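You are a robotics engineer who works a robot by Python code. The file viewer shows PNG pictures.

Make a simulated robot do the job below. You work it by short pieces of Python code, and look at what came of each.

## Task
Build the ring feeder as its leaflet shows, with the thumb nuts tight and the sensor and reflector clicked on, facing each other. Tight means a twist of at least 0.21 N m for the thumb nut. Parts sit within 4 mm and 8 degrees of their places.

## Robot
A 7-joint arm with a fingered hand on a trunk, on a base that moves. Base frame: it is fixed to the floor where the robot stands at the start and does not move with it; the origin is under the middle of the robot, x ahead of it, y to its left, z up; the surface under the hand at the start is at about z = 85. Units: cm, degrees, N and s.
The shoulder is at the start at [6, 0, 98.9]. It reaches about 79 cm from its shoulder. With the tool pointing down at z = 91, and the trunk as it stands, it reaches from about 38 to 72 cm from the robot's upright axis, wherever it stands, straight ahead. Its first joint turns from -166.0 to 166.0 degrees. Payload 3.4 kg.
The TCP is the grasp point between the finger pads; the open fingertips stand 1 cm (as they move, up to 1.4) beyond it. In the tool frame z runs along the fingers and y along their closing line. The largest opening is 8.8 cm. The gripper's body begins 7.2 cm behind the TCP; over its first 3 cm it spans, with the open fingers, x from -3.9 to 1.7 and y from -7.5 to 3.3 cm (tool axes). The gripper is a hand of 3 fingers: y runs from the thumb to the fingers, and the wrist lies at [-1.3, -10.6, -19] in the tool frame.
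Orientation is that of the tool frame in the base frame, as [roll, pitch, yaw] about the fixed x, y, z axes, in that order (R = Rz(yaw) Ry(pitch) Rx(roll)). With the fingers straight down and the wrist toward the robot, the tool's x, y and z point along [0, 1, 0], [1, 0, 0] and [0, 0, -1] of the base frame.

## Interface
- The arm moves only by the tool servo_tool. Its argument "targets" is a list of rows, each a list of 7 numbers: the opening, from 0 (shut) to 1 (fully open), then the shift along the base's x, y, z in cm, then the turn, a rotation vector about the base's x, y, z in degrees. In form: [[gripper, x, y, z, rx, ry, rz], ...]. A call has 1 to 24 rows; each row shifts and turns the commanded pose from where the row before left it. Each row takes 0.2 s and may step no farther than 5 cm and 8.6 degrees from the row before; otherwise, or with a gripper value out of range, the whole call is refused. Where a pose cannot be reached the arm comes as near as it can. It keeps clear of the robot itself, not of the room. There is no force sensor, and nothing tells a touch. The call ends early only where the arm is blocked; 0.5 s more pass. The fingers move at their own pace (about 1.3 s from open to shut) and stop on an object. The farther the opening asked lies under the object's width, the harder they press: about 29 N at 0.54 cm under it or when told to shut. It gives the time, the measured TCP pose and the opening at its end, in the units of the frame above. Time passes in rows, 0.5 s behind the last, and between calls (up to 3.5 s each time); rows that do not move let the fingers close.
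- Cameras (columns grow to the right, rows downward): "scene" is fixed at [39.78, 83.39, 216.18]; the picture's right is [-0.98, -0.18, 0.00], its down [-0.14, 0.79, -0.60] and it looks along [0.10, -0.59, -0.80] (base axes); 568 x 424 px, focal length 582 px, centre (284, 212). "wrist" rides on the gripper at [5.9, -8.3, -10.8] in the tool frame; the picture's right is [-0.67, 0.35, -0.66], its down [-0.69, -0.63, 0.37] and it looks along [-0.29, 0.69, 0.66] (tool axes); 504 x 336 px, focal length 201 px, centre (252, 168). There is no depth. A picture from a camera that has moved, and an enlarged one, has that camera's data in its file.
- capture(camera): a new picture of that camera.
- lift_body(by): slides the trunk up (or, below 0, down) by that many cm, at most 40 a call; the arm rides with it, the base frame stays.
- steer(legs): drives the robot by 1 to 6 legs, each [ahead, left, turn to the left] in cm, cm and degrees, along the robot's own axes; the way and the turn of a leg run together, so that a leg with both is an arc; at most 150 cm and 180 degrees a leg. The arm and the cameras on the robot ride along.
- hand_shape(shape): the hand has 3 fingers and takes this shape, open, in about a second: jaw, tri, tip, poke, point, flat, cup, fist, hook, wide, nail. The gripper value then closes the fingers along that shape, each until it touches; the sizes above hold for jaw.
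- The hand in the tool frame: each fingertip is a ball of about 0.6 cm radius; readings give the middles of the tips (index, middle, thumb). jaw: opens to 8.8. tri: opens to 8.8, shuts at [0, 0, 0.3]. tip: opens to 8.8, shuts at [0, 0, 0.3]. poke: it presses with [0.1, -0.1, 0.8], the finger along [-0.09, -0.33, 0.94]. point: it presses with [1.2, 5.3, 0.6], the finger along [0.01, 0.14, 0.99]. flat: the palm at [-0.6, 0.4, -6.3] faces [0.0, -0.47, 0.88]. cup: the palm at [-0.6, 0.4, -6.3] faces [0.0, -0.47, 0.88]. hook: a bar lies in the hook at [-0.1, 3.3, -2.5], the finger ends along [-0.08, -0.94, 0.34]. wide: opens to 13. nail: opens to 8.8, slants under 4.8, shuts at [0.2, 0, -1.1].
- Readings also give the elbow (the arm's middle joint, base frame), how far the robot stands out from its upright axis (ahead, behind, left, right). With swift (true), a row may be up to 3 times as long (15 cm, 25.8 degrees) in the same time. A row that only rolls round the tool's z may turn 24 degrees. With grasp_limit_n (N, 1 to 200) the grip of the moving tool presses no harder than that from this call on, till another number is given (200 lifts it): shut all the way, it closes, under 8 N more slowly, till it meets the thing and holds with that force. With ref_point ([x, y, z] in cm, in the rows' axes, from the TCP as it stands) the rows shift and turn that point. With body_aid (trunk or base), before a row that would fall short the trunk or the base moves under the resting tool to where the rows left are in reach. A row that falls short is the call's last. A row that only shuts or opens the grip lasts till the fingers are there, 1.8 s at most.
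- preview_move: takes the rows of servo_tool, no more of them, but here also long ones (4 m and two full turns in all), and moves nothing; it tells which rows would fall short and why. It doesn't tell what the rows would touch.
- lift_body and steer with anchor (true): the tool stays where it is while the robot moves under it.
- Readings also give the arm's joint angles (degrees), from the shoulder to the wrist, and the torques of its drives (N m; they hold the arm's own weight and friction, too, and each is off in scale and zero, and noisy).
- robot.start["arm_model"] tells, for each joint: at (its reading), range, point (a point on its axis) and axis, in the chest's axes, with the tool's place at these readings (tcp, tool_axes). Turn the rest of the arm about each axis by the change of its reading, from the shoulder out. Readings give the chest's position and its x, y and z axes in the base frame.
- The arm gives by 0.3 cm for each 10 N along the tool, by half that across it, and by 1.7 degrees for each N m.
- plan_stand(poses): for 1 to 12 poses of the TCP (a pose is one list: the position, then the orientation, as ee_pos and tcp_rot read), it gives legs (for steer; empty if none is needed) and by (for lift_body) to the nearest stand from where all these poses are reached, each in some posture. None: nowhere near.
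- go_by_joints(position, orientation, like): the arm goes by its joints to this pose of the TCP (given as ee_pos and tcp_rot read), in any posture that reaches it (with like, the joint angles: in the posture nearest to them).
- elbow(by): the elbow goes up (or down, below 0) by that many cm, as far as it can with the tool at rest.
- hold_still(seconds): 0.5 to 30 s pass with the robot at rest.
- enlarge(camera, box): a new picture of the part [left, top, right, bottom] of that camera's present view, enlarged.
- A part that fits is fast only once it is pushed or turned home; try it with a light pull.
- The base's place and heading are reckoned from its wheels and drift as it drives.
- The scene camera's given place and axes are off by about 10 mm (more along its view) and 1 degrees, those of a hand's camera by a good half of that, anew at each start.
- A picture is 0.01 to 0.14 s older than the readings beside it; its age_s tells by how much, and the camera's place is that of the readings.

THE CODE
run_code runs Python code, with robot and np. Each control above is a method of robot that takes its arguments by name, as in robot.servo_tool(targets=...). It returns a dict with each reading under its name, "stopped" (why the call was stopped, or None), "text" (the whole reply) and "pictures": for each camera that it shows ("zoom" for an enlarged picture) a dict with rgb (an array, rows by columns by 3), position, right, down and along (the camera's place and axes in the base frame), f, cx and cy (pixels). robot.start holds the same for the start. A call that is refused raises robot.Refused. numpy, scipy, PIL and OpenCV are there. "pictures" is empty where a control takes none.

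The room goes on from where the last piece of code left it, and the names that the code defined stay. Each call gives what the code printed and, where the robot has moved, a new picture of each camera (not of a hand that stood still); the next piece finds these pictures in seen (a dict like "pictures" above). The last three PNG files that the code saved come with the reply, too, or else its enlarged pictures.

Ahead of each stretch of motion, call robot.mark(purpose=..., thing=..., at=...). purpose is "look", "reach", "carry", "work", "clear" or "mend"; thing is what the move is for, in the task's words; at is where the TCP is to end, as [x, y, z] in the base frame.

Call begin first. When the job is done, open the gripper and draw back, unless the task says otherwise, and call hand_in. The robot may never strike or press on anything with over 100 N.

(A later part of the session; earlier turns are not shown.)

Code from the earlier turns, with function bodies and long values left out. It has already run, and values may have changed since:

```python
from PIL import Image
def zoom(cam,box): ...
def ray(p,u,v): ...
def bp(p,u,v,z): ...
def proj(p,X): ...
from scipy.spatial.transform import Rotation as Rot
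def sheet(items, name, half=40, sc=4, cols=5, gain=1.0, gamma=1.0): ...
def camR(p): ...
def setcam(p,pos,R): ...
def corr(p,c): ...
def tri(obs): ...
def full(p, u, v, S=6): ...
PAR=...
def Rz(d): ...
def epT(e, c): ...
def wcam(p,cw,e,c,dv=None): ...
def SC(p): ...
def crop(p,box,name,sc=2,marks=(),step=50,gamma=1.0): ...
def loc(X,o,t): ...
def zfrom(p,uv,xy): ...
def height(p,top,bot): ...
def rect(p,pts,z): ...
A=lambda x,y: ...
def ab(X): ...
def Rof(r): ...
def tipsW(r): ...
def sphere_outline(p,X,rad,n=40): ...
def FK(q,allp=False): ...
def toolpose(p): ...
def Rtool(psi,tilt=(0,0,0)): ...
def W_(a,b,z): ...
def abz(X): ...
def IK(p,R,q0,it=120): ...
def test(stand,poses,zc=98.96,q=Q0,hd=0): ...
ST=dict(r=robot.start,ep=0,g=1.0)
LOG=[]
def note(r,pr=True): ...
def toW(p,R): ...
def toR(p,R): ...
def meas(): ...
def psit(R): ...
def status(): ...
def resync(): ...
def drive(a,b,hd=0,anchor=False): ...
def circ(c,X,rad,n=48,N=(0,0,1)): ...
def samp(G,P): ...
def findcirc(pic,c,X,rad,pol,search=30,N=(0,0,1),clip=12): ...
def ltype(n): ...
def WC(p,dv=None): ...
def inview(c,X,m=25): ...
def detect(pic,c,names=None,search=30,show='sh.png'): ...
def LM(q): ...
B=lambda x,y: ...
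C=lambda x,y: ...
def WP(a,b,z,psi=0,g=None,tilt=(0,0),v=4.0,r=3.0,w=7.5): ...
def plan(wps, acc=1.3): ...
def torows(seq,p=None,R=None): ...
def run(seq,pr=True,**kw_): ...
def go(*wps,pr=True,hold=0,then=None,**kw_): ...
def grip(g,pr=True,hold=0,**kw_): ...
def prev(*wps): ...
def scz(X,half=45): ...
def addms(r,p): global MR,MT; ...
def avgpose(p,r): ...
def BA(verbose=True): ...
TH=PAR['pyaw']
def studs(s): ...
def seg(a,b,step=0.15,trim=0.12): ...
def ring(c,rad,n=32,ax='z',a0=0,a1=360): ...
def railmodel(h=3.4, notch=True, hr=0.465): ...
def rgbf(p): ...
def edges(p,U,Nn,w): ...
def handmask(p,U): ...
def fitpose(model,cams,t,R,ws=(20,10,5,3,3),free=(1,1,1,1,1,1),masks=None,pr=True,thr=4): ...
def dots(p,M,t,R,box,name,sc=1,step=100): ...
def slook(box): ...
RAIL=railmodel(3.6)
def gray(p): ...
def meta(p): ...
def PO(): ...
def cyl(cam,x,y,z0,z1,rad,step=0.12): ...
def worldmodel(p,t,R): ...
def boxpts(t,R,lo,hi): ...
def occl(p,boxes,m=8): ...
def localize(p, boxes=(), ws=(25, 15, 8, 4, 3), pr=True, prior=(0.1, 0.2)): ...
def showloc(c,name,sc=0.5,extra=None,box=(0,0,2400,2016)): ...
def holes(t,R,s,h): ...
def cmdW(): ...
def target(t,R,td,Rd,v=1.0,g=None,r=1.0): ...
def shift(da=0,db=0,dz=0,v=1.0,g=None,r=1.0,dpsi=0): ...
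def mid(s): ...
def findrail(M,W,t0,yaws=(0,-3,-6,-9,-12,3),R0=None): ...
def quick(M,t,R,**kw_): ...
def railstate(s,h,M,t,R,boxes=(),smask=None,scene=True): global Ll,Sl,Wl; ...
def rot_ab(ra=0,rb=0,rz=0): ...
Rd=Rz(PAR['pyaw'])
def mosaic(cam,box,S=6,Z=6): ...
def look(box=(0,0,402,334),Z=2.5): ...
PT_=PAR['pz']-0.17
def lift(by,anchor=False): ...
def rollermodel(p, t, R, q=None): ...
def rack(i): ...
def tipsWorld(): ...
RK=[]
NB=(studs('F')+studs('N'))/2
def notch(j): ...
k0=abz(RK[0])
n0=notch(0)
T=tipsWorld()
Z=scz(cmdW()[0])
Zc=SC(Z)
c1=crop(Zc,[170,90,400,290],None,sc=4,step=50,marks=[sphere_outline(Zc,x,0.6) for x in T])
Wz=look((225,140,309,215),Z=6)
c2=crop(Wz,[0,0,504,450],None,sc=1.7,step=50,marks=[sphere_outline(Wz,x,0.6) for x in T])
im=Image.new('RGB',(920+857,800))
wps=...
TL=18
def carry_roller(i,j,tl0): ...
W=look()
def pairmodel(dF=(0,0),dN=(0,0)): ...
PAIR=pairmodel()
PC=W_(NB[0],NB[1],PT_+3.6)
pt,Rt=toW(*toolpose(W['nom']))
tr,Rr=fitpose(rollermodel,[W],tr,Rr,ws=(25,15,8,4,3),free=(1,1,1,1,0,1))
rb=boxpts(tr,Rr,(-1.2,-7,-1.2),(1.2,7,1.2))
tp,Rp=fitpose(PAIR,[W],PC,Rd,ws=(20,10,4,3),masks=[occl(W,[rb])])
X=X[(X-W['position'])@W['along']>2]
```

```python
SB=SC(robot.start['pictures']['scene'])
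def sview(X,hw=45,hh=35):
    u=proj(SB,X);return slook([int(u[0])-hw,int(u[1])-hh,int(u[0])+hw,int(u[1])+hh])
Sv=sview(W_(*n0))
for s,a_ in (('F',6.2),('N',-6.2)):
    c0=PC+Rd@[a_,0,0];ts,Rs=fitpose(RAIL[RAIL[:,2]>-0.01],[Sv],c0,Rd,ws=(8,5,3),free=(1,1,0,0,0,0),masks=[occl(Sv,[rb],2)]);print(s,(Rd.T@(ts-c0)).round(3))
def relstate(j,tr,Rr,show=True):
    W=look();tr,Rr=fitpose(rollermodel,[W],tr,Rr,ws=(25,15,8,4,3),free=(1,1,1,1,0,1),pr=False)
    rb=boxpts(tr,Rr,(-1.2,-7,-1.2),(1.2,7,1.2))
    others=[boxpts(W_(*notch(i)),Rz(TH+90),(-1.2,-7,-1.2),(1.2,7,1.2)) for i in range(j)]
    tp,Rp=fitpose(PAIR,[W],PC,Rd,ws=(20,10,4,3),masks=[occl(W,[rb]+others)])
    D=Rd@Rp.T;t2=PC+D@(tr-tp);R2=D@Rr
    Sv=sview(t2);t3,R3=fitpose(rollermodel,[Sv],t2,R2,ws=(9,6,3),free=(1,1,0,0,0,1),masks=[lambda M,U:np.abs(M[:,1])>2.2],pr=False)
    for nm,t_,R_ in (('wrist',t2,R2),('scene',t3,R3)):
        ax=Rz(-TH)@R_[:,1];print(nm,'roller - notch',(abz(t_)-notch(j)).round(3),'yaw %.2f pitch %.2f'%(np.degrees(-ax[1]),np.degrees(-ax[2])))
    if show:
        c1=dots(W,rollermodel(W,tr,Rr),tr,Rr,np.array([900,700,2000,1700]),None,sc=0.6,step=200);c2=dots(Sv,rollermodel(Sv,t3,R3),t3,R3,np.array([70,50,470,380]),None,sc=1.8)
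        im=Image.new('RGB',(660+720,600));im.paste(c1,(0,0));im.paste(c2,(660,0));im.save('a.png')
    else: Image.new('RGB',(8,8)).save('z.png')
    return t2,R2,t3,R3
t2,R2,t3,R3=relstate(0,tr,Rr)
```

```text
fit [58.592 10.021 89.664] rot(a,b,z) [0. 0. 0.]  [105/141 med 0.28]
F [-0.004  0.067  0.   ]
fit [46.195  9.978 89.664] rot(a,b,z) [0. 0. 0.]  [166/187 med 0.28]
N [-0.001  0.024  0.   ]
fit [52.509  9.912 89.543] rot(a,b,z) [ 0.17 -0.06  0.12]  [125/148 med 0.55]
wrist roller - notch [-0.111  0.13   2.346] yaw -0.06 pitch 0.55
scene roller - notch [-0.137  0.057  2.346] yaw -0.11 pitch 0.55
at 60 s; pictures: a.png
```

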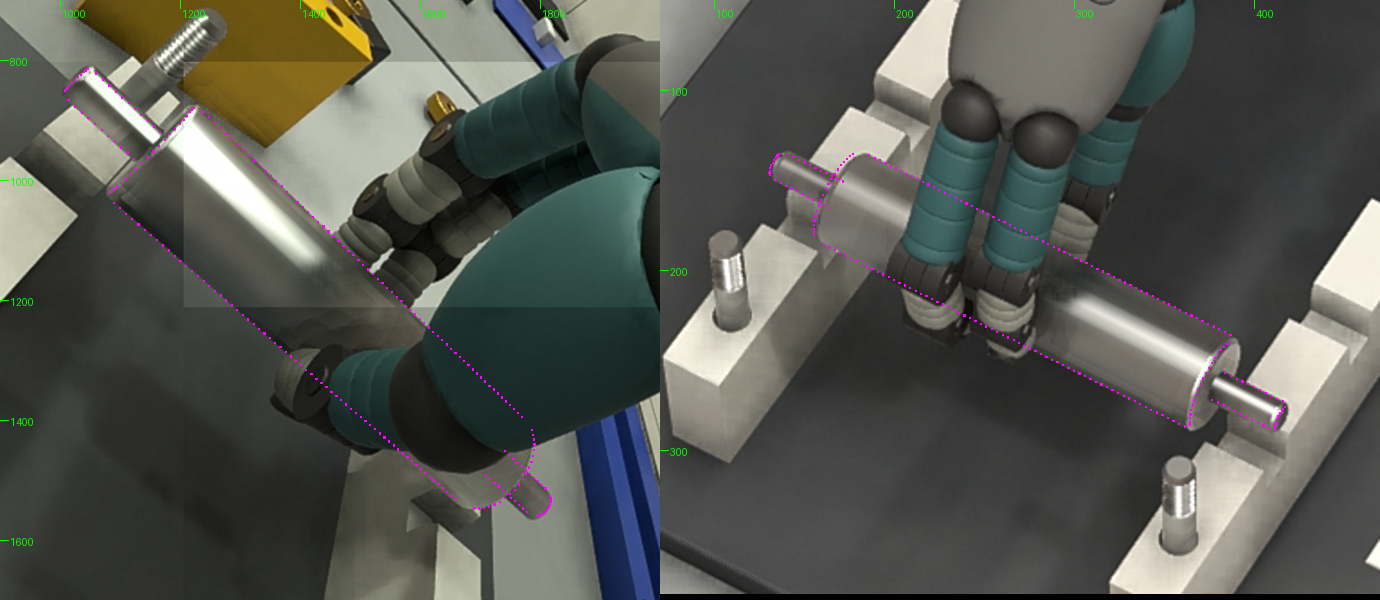

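```python
def seat(j,t2,R2,t3,R3):
    t=(t2+t3)/2;ax=(R2[:,1]+R3[:,1])/2;ax/=np.linalg.norm(ax);want=Rz(TH+90)[:,1]
    D=Rot.from_rotvec(np.cross(ax,want)).as_matrix();td=W_(*notch(j))+Rz(TH)@[0,0.03,0.0]
    h=max(0.9,t[2]-td[2]-0.55)
    go(target(t,np.eye(3),td+[0,0,h],D,v=0.7,r=0.3),target(t,np.eye(3),td,D,v=0.8))
    return td
td=seat(0,t2,R2,t3,R3)
_=relstate(0,td,Rz(TH+90))
```

```text
t=61.2 abz=[52.45 23.9  89.34] psi=90.30 tilt=[18.2  0.6] w=1.89 q=[-140, -64, -87, 113, -34, 32, -37] zc=94.8 stop=None err=[ 0.03 -0.04 -0.03] [ 0.2  -0.05  0.29]
fit [52.556  9.922 89.705] rot(a,b,z) [-0.52  0.06 -0.13]  [122/176 med 0.48]
wrist roller - notch [-0.159 -0.109  0.091] yaw -0.65 pitch 1.08
scene roller - notch [-0.118 -0.089  0.092] yaw -0.46 pitch 1.08
at 61 s; pictures: scene, wrist, a.png
```

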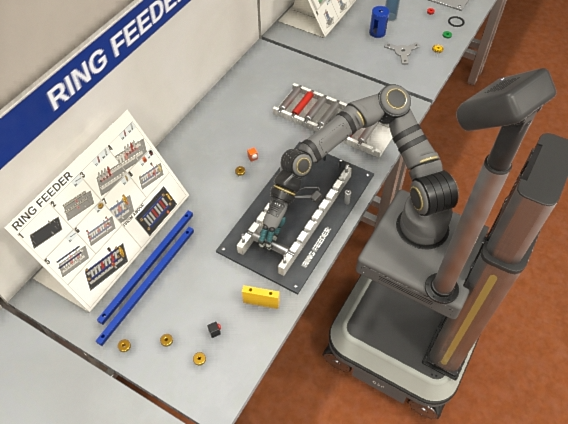

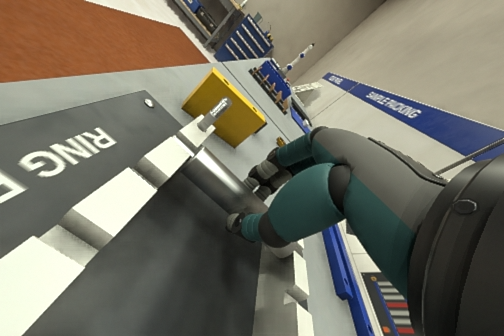

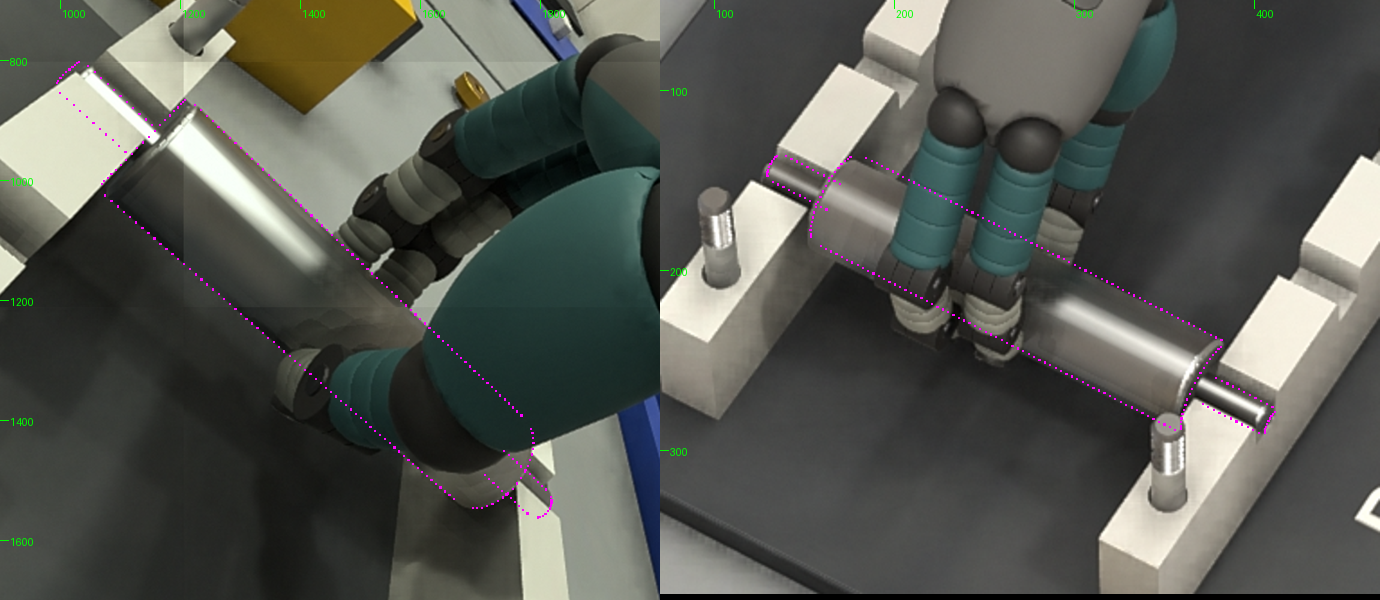

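```python
def fetch(i,j,tl,name):
    robot.mark(purpose='clear',thing=ST.get('held','steel roller'),at=(cmdW()[0]+[0,0,4]).tolist())
    grip(0.35,pr=False)
    p0=abz(cmdW()[0]);kk=abz(RK[i])+[0.08,0.1,0.22];d=p0[1]-kk[1]
    robot.mark(purpose='reach',thing=name,at=W_(*kk).tolist());ST['held']=name
    go(WP(p0[0],p0[1]-1.6,p0[2]+5,90,tilt=(TL,0),v=2.5,r=2.5),WP(p0[0]+0.25*(kk[0]-p0[0]),p0[1]-0.3*d,97,65,0.37,tilt=(8,0),r=6),WP(kk[0]+0.15*(p0[0]-kk[0]),kk[1]+0.15*d,96,3,tilt=(0,tl),r=5),WP(kk[0],kk[1],91.5,0,tilt=(0,tl),r=2,v=3),WP(*kk,0,tilt=(0,tl),v=1.6))
    print(ST['r']['fingertips'])
    grip(0.0,hold=1,grasp_limit_n=12);print(ST['r']['fingertips'])
    assert 1.6<ST['r']['width']<2.4
    robot.mark(purpose='carry',thing=name,at=W_(*notch(j)).tolist())
    go(*carry_roller(i,j,tl))
    pt,Rt=cmdW();return relstate(j,pt+Rt@[-0.1,-0.05,0.22],Rz(TH+90))
def carry_roller(i,j,tl0):
    kk=abz(cmdW()[0]);n=notch(j)
    return [WP(kk[0],kk[1],92.5,0,tilt=(0,tl0),v=1.8,r=2.5),WP(kk[0]+0.35*(n[0]-kk[0]),kk[1]+min(9,0.3*(n[1]-kk[1])),96.8,25,tilt=(2,tl0/2),r=8),WP(n[0],n[1]-min(5,0.15*(n[1]-kk[1])),96,88,tilt=(TL-2,0),r=4),WP(n[0]+0.02,n[1]+0.02,n[2]+2.6,90,tilt=(TL,0),v=2.5)]
st=fetch(1,1,-8,'steel roller')
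```

```text
t=67.3 abz=[ 48.45 -27.02  87.23] psi=0.38 tilt=[ 0.05 -8.2 ] w=3.12 q=[-38, -70, -71, 140, -62, 41, -1] zc=94.97 stop=None err=[-0.05 -0.01  0.02] [ 0.   -0.2   0.38]
[[0.51, 2.25, 0.32], [-1.06, 2.26, 0.34], [-0.03, -2.24, 0.28]]
t=68.6 abz=[ 48.43 -27.    87.21] psi=0.39 tilt=[-0.05 -8.1 ] w=2.03 q=[-38, -70, -71, 140, -62, 41, 0] zc=94.97 stop=None err=[-0.07  0.01 -0.  ] [-0.1  -0.1   0.38]
[[0.53, 1.57, 0.29], [-0.8, 1.58, 0.3], [0.01, -1.57, 0.25]]
t=72.9 abz=[52.43 20.06 91.62] psi=89.98 tilt=[ 1.79e+01 -1.00e-02] w=1.89 q=[-131, -66, -80, 116, -35, 39, -36] zc=95.03 stop=None err=[ 0.01  0.09 -0.09] [-0.1  -0.   -0.02]
fit [52.511  9.997 89.602] rot(a,b,z) [-0.03 -0.   -0.06]  [155/187 med 0.61]
wrist roller - notch [0.017 0.09  2.263] yaw -0.19 pitch -0.39
scene roller - notch [-0.01   0.046  2.263] yaw -0.13 pitch -0.39
at 73 s; pictures: scene, wrist, a.png
```

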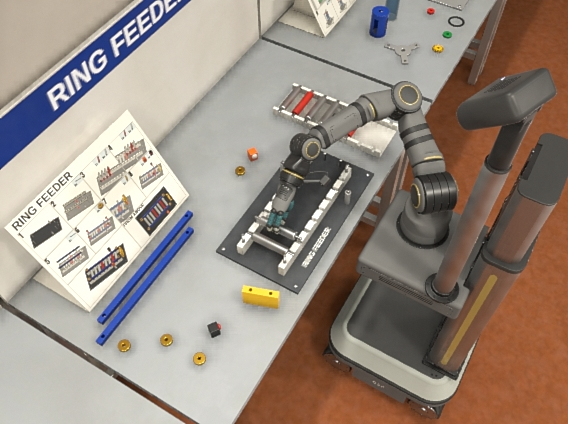

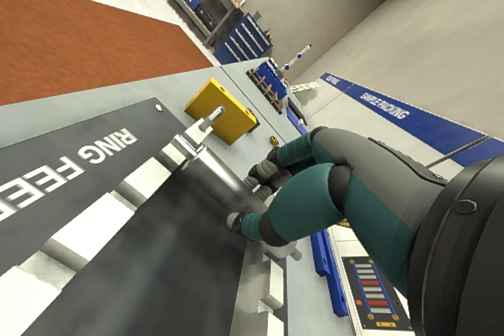

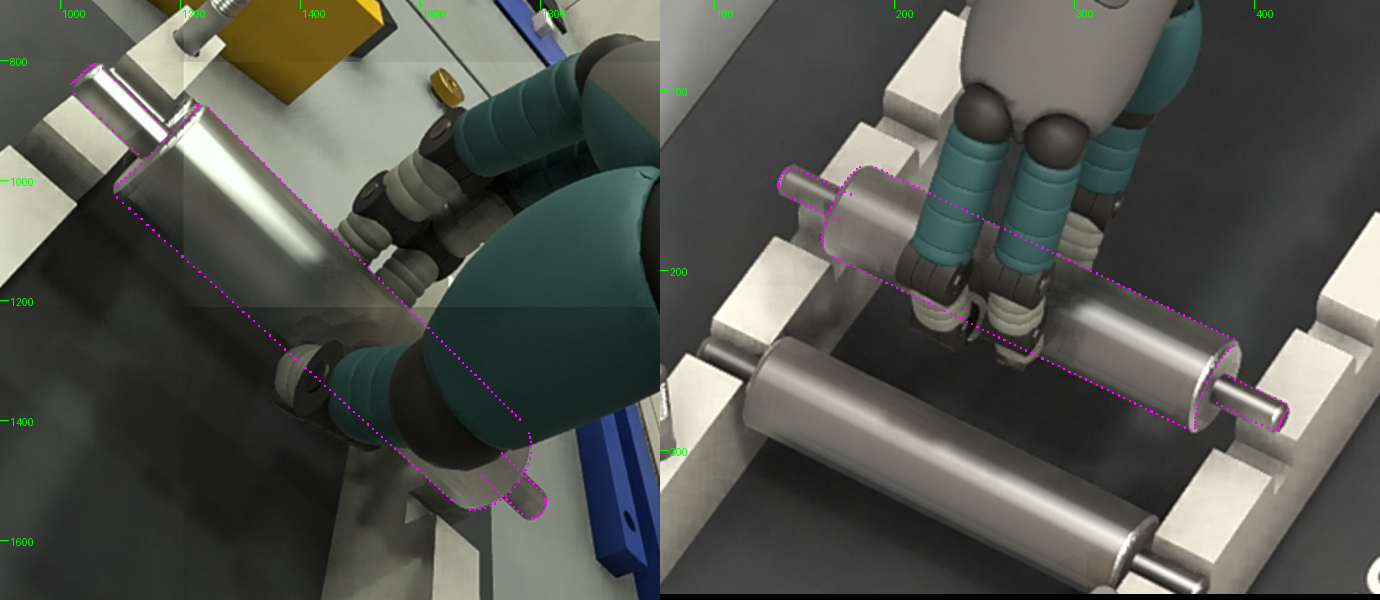

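```python
seat(1,*st);print(ST['r']['fingertips'])
st=fetch(7,2,0,'steel roller')
```

```text
t=74.0 abz=[52.54 19.88 89.51] psi=90.68 tilt=[18.21 -0.4 ] w=1.89 q=[-131, -68, -83, 118, -37, 36, -38] zc=95.03 stop=None err=[ 0.13 -0.06  0.06] [ 0.2  -0.21  0.42]
[[0.47, 1.49, 0.21], [-0.8, 1.58, 0.3], [0.03, -1.58, 0.31]]
t=80.2 abz=[ 76.3  -26.99  87.04] psi=0.08 tilt=[-0.1 -0.1] w=3.07 q=[-118, -55, -113, 74, -51, 44, 1] zc=94.85 stop=None err=[ 0.13  0.03 -0.17] [-0.1  -0.1   0.08]
[[0.52, 2.17, 0.3], [-0.85, 2.29, 0.3], [-0.02, -2.34, 0.25]]
t=81.7 abz=[ 76.3  -26.98  87.04] psi=0.08 tilt=[ 0.  -0.1] w=1.85 q=[-118, -55, -113, 74, -51, 44, 1] zc=94.85 stop=None err=[ 0.12  0.04 -0.17] [ 0.   -0.1   0.08]
[[0.55, 1.52, 0.29], [-0.99, 1.48, 0.27], [-0.02, -1.58, 0.17]]
t=85.9 abz=[52.41 15.98 91.73] psi=90.25 tilt=[18.    0.28] w=1.84 q=[-123, -68, -78, 118, -31, 42, -42] zc=94.88 stop=None err=[-0.01  0.    0.02] [-0.    0.2   0.28]
fit [52.548  9.975 89.607] rot(a,b,z) [-0.03 -0.07  0.16]  [143/199 med 0.86]
wrist roller - notch [1.000e-03 3.900e-02 2.522e+00] yaw -0.24 pitch 0.34
scene roller - notch [-0.08   0.022  2.522] yaw -0.02 pitch 0.34
at 86 s; pictures: scene, wrist, a.png
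```

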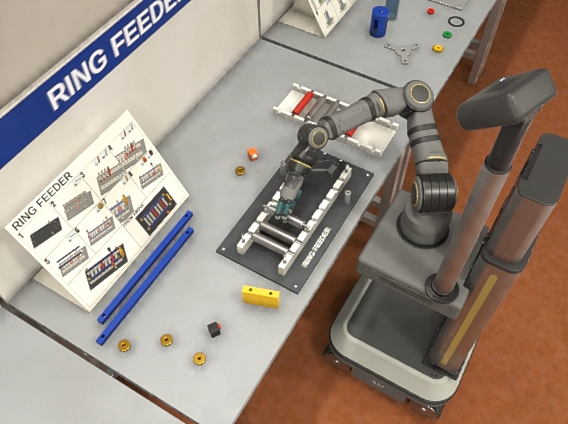

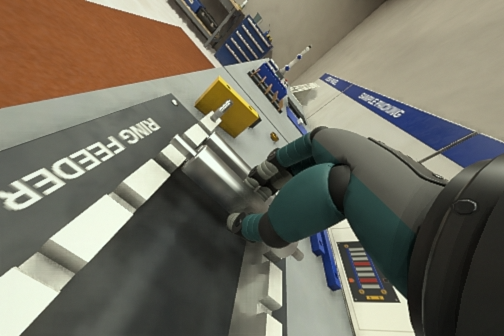

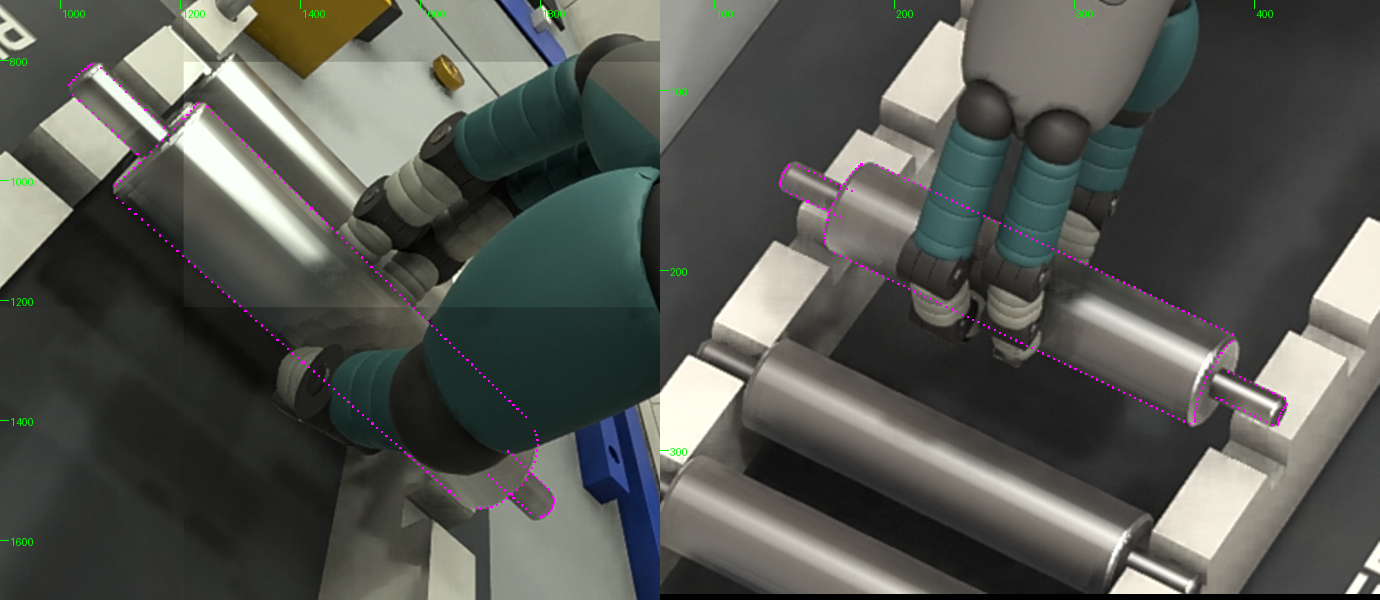

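```python
seat(2,*st)
st=fetch(2,3,-9,'red roller')
```

```text
t=87.2 abz=[52.55 15.96 89.1 ] psi=90.26 tilt=[18.1   0.19] w=1.85 q=[-123, -69, -82, 120, -33, 39, -44] zc=94.88 stop=None err=[ 0.1  -0.02 -0.09] [ 0.1  -0.24  0.15]
t=93.0 abz=[ 53.04 -26.97  87.35] psi=0.30 tilt=[-0.15 -9.  ] w=3.12 q=[-45, -52, -76, 134, -50, 27, -4] zc=94.82 stop=None err=[-0.08  0.03  0.14] [-0.2  -0.    0.28]
[[0.45, 2.22, 0.43], [-0.83, 2.21, 0.24], [0.02, -2.33, 0.25]]
t=94.1 abz=[ 53.05 -26.99  87.35] psi=0.29 tilt=[-0.06 -9.  ] w=1.94 q=[-45, -52, -76, 134, -50, 27, -4] zc=94.81 stop=None err=[-0.07  0.01  0.14] [-0.1  -0.    0.28]
[[0.49, 1.54, 0.28], [-0.94, 1.6, 0.19], [0.02, -1.55, 0.15]]
t=98.3 abz=[52.38 11.96 91.68] psi=90.30 tilt=[ 1.79e+01 -1.00e-02] w=1.9 q=[-115, -68, -77, 120, -27, 47, -49] zc=94.75 stop=None err=[-0.04 -0.01 -0.03] [-0.1  -0.1   0.28]
fit [52.467  9.921 89.603] rot(a,b,z) [-0.02 -0.2   0.07]  [131/170 med 0.66]
wrist roller - notch [0.131 0.291 2.244] yaw -0.50 pitch 1.98
scene roller - notch [0.014 0.18  2.239] yaw -0.28 pitch 1.98
at 98 s; pictures: scene, wrist, a.png
```

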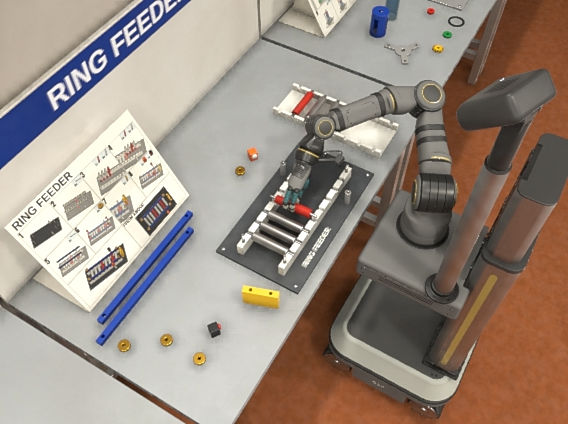

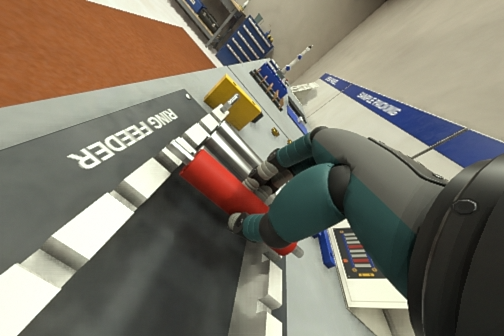

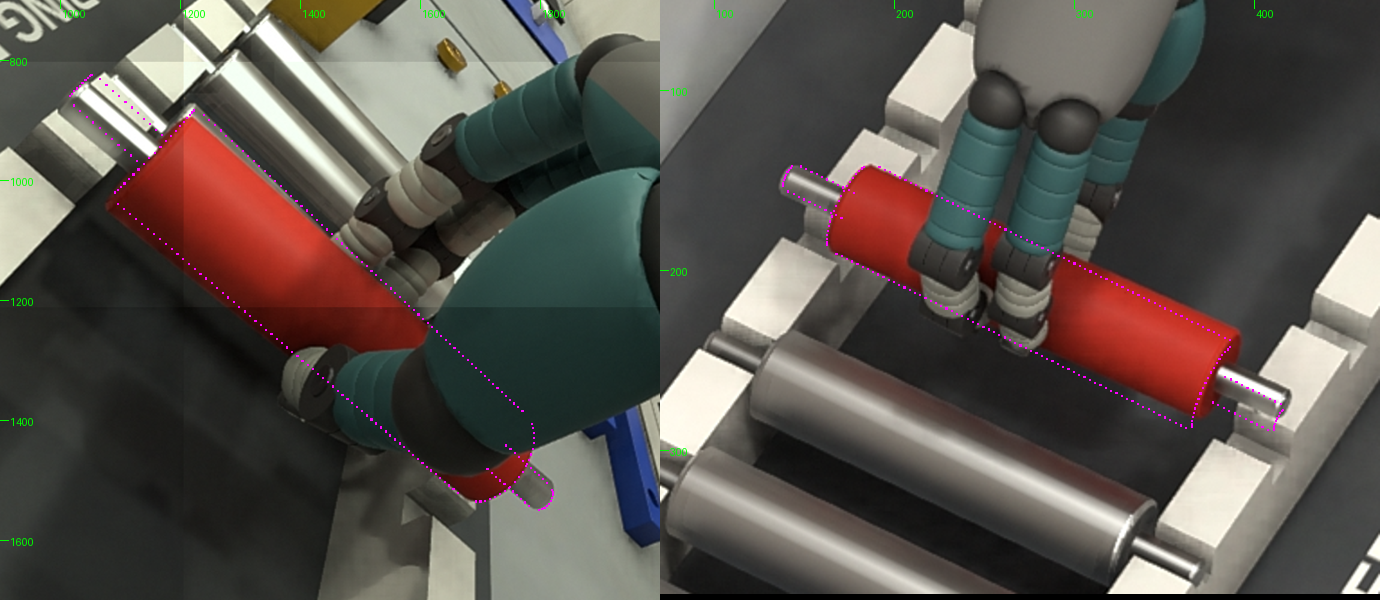

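```python
def score(model,cams,t,R,masks=None):
    out=[]
    for ci,p in enumerate(cams):
        M=model(p,t,R) if callable(model) else model
        X=M[:,:3]@R.T+t;U=proj(p,X);Tn=proj(p,X+0.01*M[:,3:]@R.T)-U;Tn/=np.linalg.norm(Tn,axis=1)[:,None]+1e-12;Nn=np.stack([Tn[:,1],-Tn[:,0]],1)
        H,Wd=p['rgb'].shape[:2];ok=(U[:,0]>4)&(U[:,0]<Wd-4)&(U[:,1]>4)&(U[:,1]<H-4)&handmask(p,U)
        if masks and masks[ci]: ok&=masks[ci](M,U)
        wr='nom' in p;off,st=edges(p,U[ok],Nn[ok],4 if wr else 2.5);out.append(((np.abs(off)<(2.0 if wr else 1.0))&(st>4)).mean())
    return np.array(out)
def recam(p,t_seen,R_seen,t_true,R_true):
    D=R_true@R_seen.T;rgbf(p);return setcam(p,t_true+D@(p['position']-t_seen),D@camR(p))
def relstate(j,tr,Rr,show=True):
    W=look();rb=boxpts(tr,Rr,(-1.5,-7.3,-1.5),(1.5,7.3,1.5))
    others=[boxpts(W_(*notch(i)),Rz(TH+90),(-1.2,-7,-1.2),(1.2,7,1.2)) for i in range(j)]
    tp,Rp=fitpose(PAIR,[W],PC,Rd,ws=(20,10,4,3),masks=[occl(W,[rb]+others)])
    W=recam(W,tp,Rp,PC,Rd);t0=PC+Rd@Rp.T@(tr-tp);Sv=sview(t0);mk=[None,lambda M,U:np.abs(M[:,1])>2.2];res=[]
    for yaw in (0,2,-2,4,-4):
        for ws in ((20,12,8,4,3),(10,6,4,3)):
            t,R=fitpose(rollermodel,[W,Sv],t0,Rz(yaw)@Rr,ws=ws,free=(1,1,1,1,0,1),masks=mk,pr=False);res.append((score(rollermodel,[W,Sv],t,R,mk),t,R))
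    sc,t,R=max(res,key=lambda x:x[0].sum())
    ax=Rz(-TH)@R[:,1];print('score',sc.round(2),'roller - notch',(abz(t)-notch(j)).round(3),'yaw %.2f pitch %.2f'%(np.degrees(-ax[1]),np.degrees(-ax[2])))
    c1=dots(W,rollermodel(W,t,R),t,R,np.array([900,700,2000,1700]),None,sc=0.5,step=200);c2=dots(Sv,rollermodel(Sv,t,R),t,R,np.array([70,50,470,380]),None,sc=1.5)
    im=Image.new('RGB',(550+600,500));im.paste(c1,(0,0));im.paste(c2,(550,0));im.save('a.png')
    return t,R,t,R
pt,Rt=cmdW();st=relstate(3,pt+Rt@[-0.1,-0.05,0.22],Rz(TH+90))
```

```text
fit [52.468  9.916 89.604] rot(a,b,z) [-0.04 -0.18  0.06]  [109/152 med 0.65]
score [0.7  0.81] roller - notch [0.028 0.034 2.315] yaw 1.91 pitch 2.09
at 98 s; pictures: a.png
```

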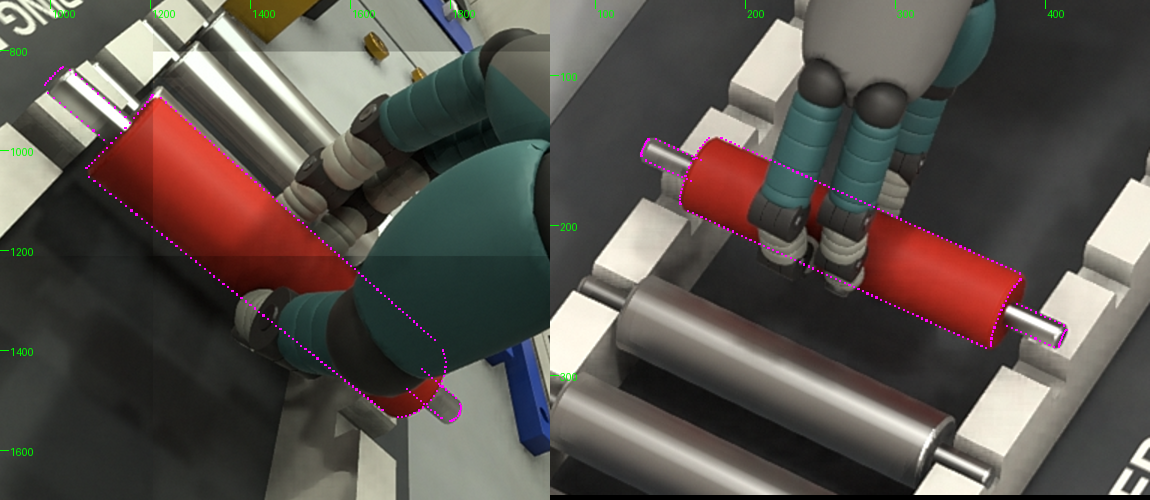

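```python
seat(3,*st)
Zs=sview(W_(*notch(3)));crop(Zs,[0,0,540,420],'b.png',sc=1.3,step=500)
st=fetch(3,4,-9,'steel roller')
```

```text
t=100.0 abz=[52.42 11.93 89.38] psi=87.96 tilt=[18.05  1.39] w=1.9 q=[-114, -69, -80, 122, -28, 43, -48] zc=94.75 stop=None err=[ 0.03 -0.04 -0.02] [ 0.03 -0.09  0.19]
t=105.8 abz=[ 57.77 -26.98  87.25] psi=0.50 tilt=[-0.12 -9.  ] w=3.08 q=[-58, -42, -85, 127, -41, 21, -7] zc=94.79 stop=None err=[0.07 0.03 0.04] [-0.2  -0.    0.48]
[[0.55, 2.19, 0.32], [-0.9, 2.23, 0.47], [0.02, -2.17, 0.23]]
t=107.0 abz=[ 57.76 -27.09  87.22] psi=0.30 tilt=[-0.15 -9.  ] w=1.92 q=[-58, -42, -85, 127, -41, 21, -7] zc=94.79 stop=None err=[ 0.06 -0.08  0.01] [-0.2  -0.    0.28]
[[0.58, 1.45, 0.31], [-0.96, 1.43, 0.39], [-0.05, -1.77, 0.16]]
t=111.3 abz=[52.46  8.01 91.73] psi=90.01 tilt=[18.  -0.2] w=1.85 q=[-107, -69, -76, 121, -23, 51, -55] zc=94.73 stop=None err=[0.04 0.03 0.02] [ 0.   -0.2  -0.02]
fit [52.484 10.023 89.622] rot(a,b,z) [ 0.01 -0.13  0.12]  [113/145 med 0.68]
score [0.6  0.71] roller - notch [-0.028 -0.079  2.468] yaw -1.31 pitch 0.22
at 111 s; pictures: scene, wrist, b.png, a.png
```

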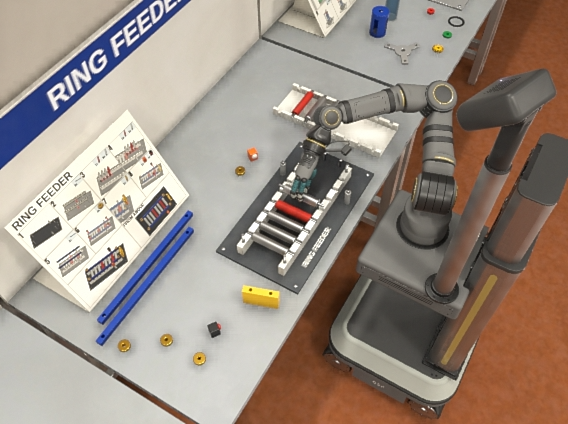

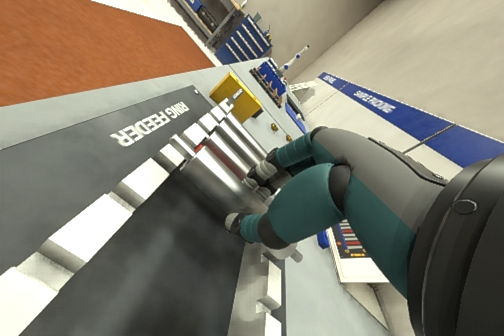

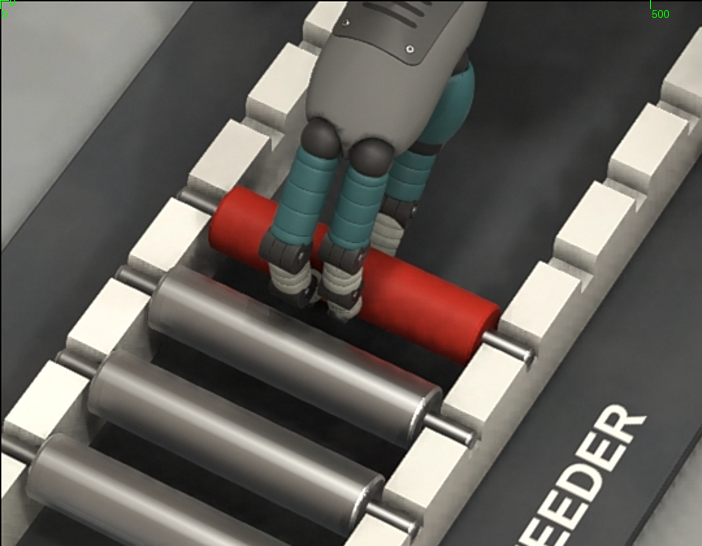

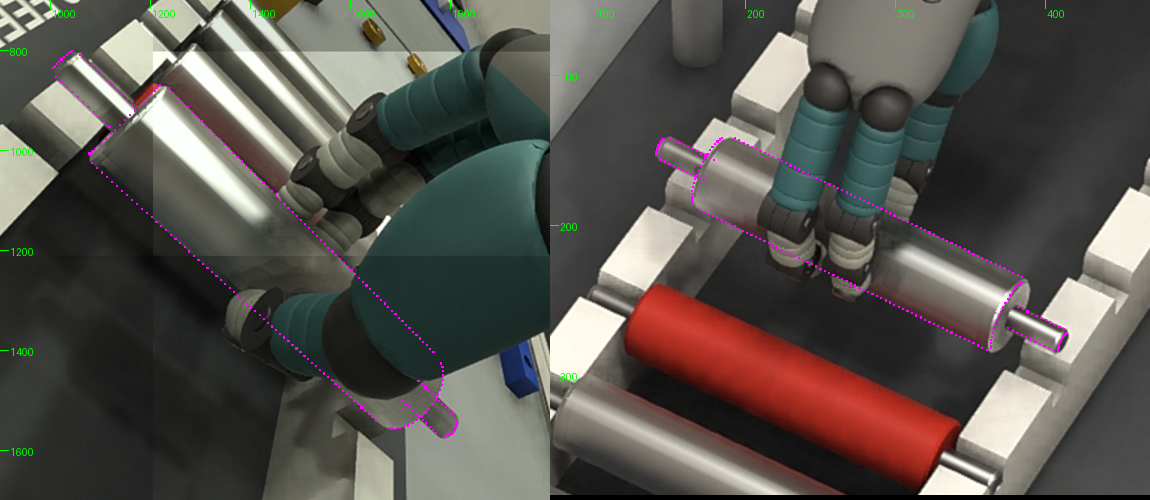

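```python
seat(4,*st)
st=fetch(4,5,-9,'steel roller')
```

```text
t=112.5 abz=[52.45  8.07 89.34] psi=91.50 tilt=[18.    0.37] w=1.83 q=[-108, -68, -81, 122, -22, 49, -60] zc=94.78 stop=None err=[ 0.01 -0.01  0.09] [ 0.01 -0.32  0.17]
t=118.1 abz=[ 62.43 -26.96  87.25] psi=0.10 tilt=[-0.28 -9.1 ] w=3.16 q=[-74, -35, -98, 118, -27, 17, -16] zc=95.07 stop=None err=[0.11 0.06 0.04] [-0.3  -0.1   0.08]
[[0.54, 2.17, 0.36], [-0.89, 2.27, 0.4], [0.06, -2.3, 0.26]]
t=119.4 abz=[ 62.43 -26.97  87.25] psi=0.10 tilt=[-0.28 -9.1 ] w=1.85 q=[-74, -34, -98, 118, -27, 17, -16] zc=95.07 stop=None err=[0.1  0.04 0.04] [-0.3  -0.1   0.08]
[[0.44, 1.41, 0.41], [-0.82, 1.36, 0.26], [-0.01, -1.71, 0.23]]
t=123.6 abz=[52.46  3.82 91.71] psi=90.08 tilt=[18.1   0.03] w=1.73 q=[-100, -69, -77, 120, -19, 56, -62] zc=95.03 stop=None err=[ 0.05 -0.16 -0.  ] [0.1  0.   0.08]
fit [52.49   9.928 89.672] rot(a,b,z) [ 0.   -0.09  0.2 ]  [113/145 med 0.58]
score [0.46 0.61] roller - notch [ 0.028 -0.225  2.343] yaw 0.65 pitch -0.79
at 124 s; pictures: scene, wrist, a.png
```

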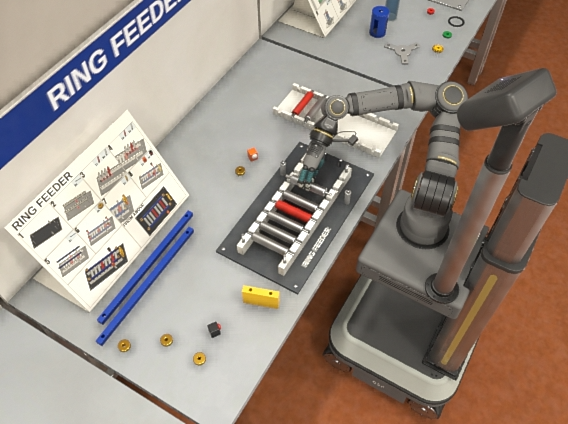

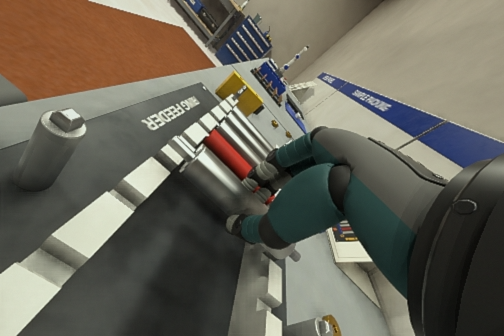

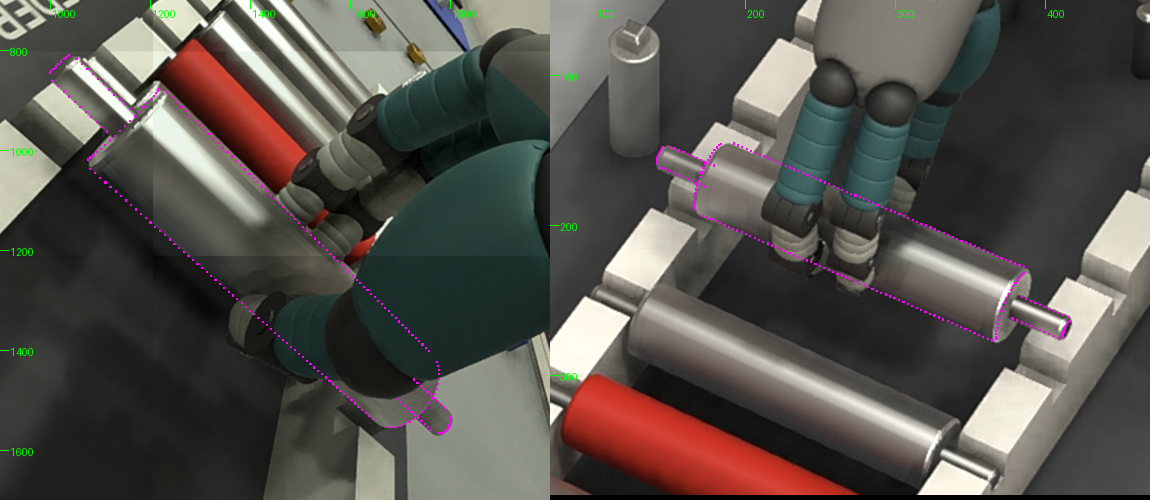

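```python
seat(5,*st)
st=fetch(6,6,0,'red roller')
```

```text
t=125.5 abz=[52.44  4.11 89.51] psi=89.69 tilt=[17.99 -0.81] w=1.77 q=[-100, -67, -81, 123, -18, 52, -66] zc=94.9 stop=None err=[ 0.05 -0.12  0.14] [-0.    0.09  0.23]
t=131.5 abz=[ 71.52 -26.91  87.31] psi=0.38 tilt=[-0.1 -0. ] w=3.13 q=[-112, -41, -121, 88, -32, 35, -7] zc=94.9 stop=None err=[0.   0.09 0.1 ] [-0.1  -0.    0.38]
[[0.45, 2.18, 0.36], [-0.99, 2.16, 0.41], [-0.01, -2.22, 0.29]]
t=132.9 abz=[ 71.5  -26.9   87.27] psi=0.38 tilt=[-0.   0.1] w=1.85 q=[-112, -41, -121, 88, -32, 35, -7] zc=94.9 stop=None err=[-0.01  0.09  0.06] [-0.    0.1   0.38]
[[0.45, 1.49, 0.33], [-0.83, 1.53, 0.5], [0.03, -1.71, 0.17]]
t=137.0 abz=[52.35 -0.1  91.7 ] psi=90.20 tilt=[17.9  -0.04] w=1.85 q=[-95, -67, -78, 119, -14, 61, -69] zc=94.9 stop=None err=[-0.07 -0.08 -0.01] [-0.1  -0.1   0.18]
fit [52.396  9.923 89.66 ] rot(a,b,z) [-0.08 -0.05  0.28]  [121/172 med 0.72]
score [0.64 0.75] roller - notch [-0.044 -0.015  2.482] yaw -1.01 pitch 0.63
at 137 s; pictures: scene, wrist, a.png
```

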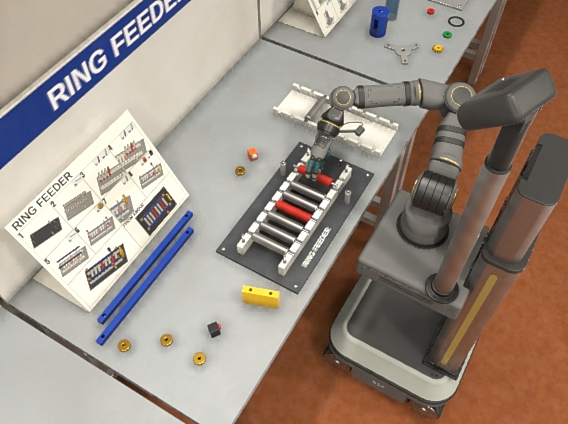

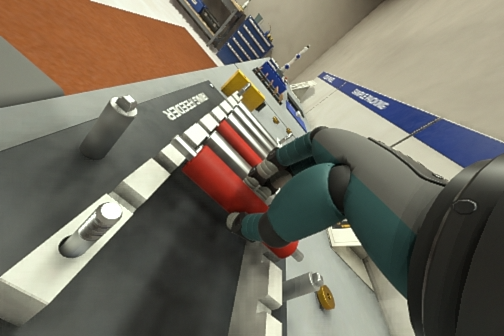

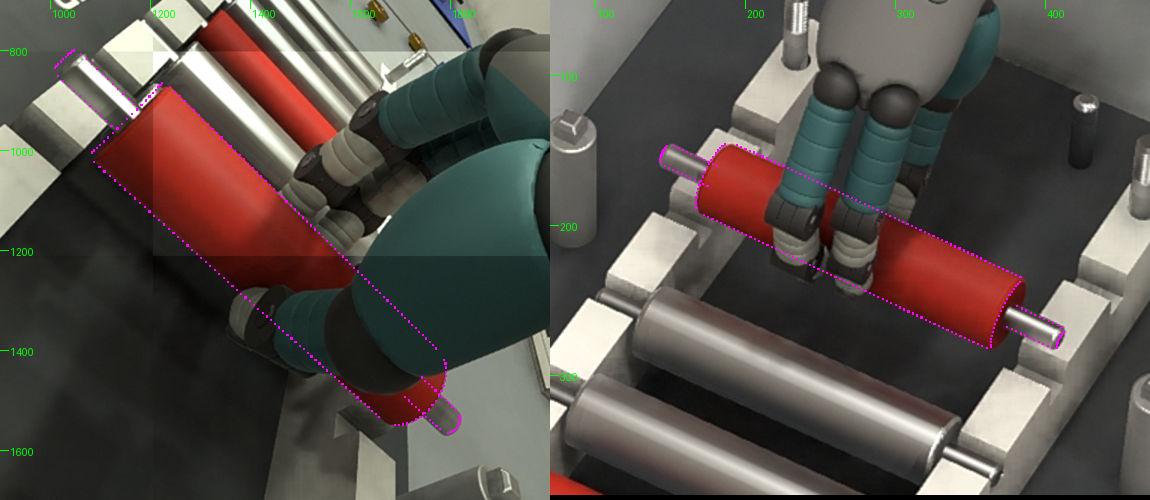

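```python
seat(6,*st)
def carry_roller(i,j,tl0):
    kk=abz(cmdW()[0]);n=notch(j)
    return [WP(kk[0],kk[1],92.5,0,tilt=(0,tl0),v=1.8,r=2.5),WP(kk[0]+0.35*(n[0]-kk[0]),kk[1]+min(9,0.3*(n[1]-kk[1])),97,25,tilt=(2,tl0/2),r=8),WP(n[0],n[1]-1.0,96.8,88,tilt=(TL-2,0),r=3),WP(n[0]+0.02,n[1]+0.02,n[2]+2.6,90,tilt=(TL,0),v=2.5)]
st=fetch(5,7,0,'steel roller')
```

```text
t=138.3 abz=[52.52  0.11 89.25] psi=91.30 tilt=[17.88  0.91] w=1.85 q=[-96, -68, -82, 119, -16, 60, -71] zc=94.9 stop=None err=[0.06 0.09 0.02] [-0.1  -0.14  0.37]
t=143.9 abz=[ 66.83 -27.2   87.22] psi=-0.02 tilt=[ 0.2 -0. ] w=3.12 q=[-99, -35, -115, 101, -27, 31, -11] zc=94.94 stop=None err=[-0.07 -0.18  0.01] [ 0.2   0.   -0.02]
[[0.43, 2.27, 0.4], [-1.0, 2.2, 0.37], [0.0, -2.29, 0.3]]
t=145.3 abz=[ 66.81 -27.2   87.22] psi=-0.02 tilt=[ 0.1 -0. ] w=1.9 q=[-99, -35, -115, 101, -27, 31, -11] zc=94.94 stop=None err=[-0.09 -0.19  0.01] [ 0.1   0.   -0.02]
[[0.5, 1.51, 0.32], [-0.88, 1.45, 0.37], [-0.01, -1.6, 0.08]]
t=149.4 abz=[52.44 -4.04 91.85] psi=90.10 tilt=[17.9  -0.07] w=1.87 q=[-90, -68, -79, 116, -14, 67, -73] zc=94.94 stop=None err=[ 0.02 -0.01  0.14] [-0.1  -0.1   0.08]
fit [52.288  9.936 89.86 ] rot(a,b,z) [0.4  0.42 0.5 ]  [120/193 med 0.69]
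score [0.61 0.52] roller - notch [-0.012 -0.04   2.459] yaw 0.19 pitch -1.21
at 149 s; pictures: scene, wrist, a.png
```

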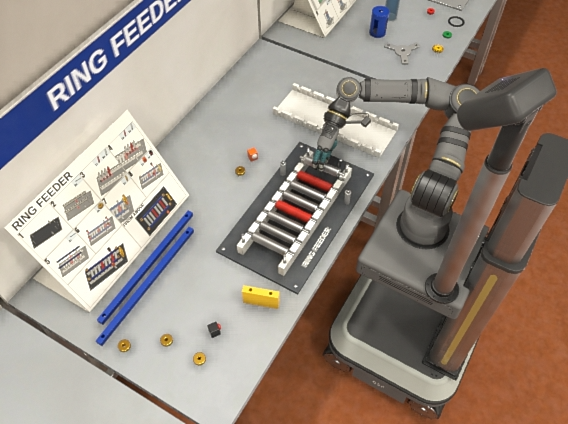

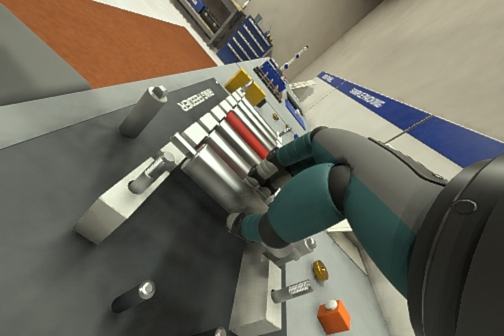

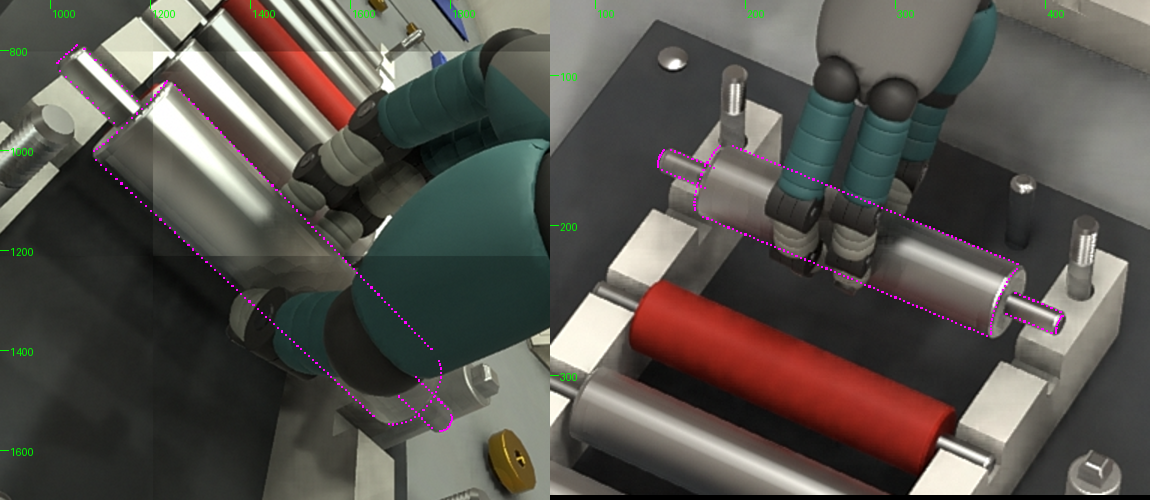

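```python
seat(7,*st)
robot.mark(purpose='clear',thing='steel roller',at=W_(60,2,100).tolist())
grip(0.35,pr=False);p0=abz(cmdW()[0])
go(WP(p0[0],p0[1]-1.6,p0[2]+5,90,tilt=(TL,0),v=2.5,r=3),WP(56,-3,99,55,0.3,tilt=(6,0),r=5),WP(64,3,100,0,0.29))
robot.mark(purpose='reach',thing='blue bar',at=[PAR['b2x'],PAR['b2y'],PAR['bz']])
drive(11.3,26)
Sv=slook([210,130,380,300]);crop(Sv,[0,0,1020,1020],'a.png',sc=1,step=500)
```

```text
t=150.6 abz=[52.41 -4.04 89.3 ] psi=90.20 tilt=[17.9  -1.36] w=1.87 q=[-90, -67, -83, 119, -14, 63, -78] zc=95.03 stop=None err=[-0.02 -0.08  0.04] [-0.1  -0.19  0.17]
t=156.8 abz=[ 63.93   2.84 100.06] psi=0.28 tilt=[ 0.  -0.3] w=2.67 q=[-58, -4, -39, 103, -18, 45, 26] zc=95.03 stop=None err=[-0.07 -0.16  0.06] [ 0.   -0.3   0.28]
t=159.0 abz=[60.04 36.48 99.97] psi=0.58 tilt=[ 0.  -0.2] w=2.67 q=[-58, -4, -39, 103, -18, 45, 26] zc=94.96 stop=None err=[0. 0. 0.] [0. 0. 0.]
[19.12, 19.88, -20.3] [53.6, 26.9, 26.7, 27.9]
at 159 s; pictures: scene, wrist, a.png
```

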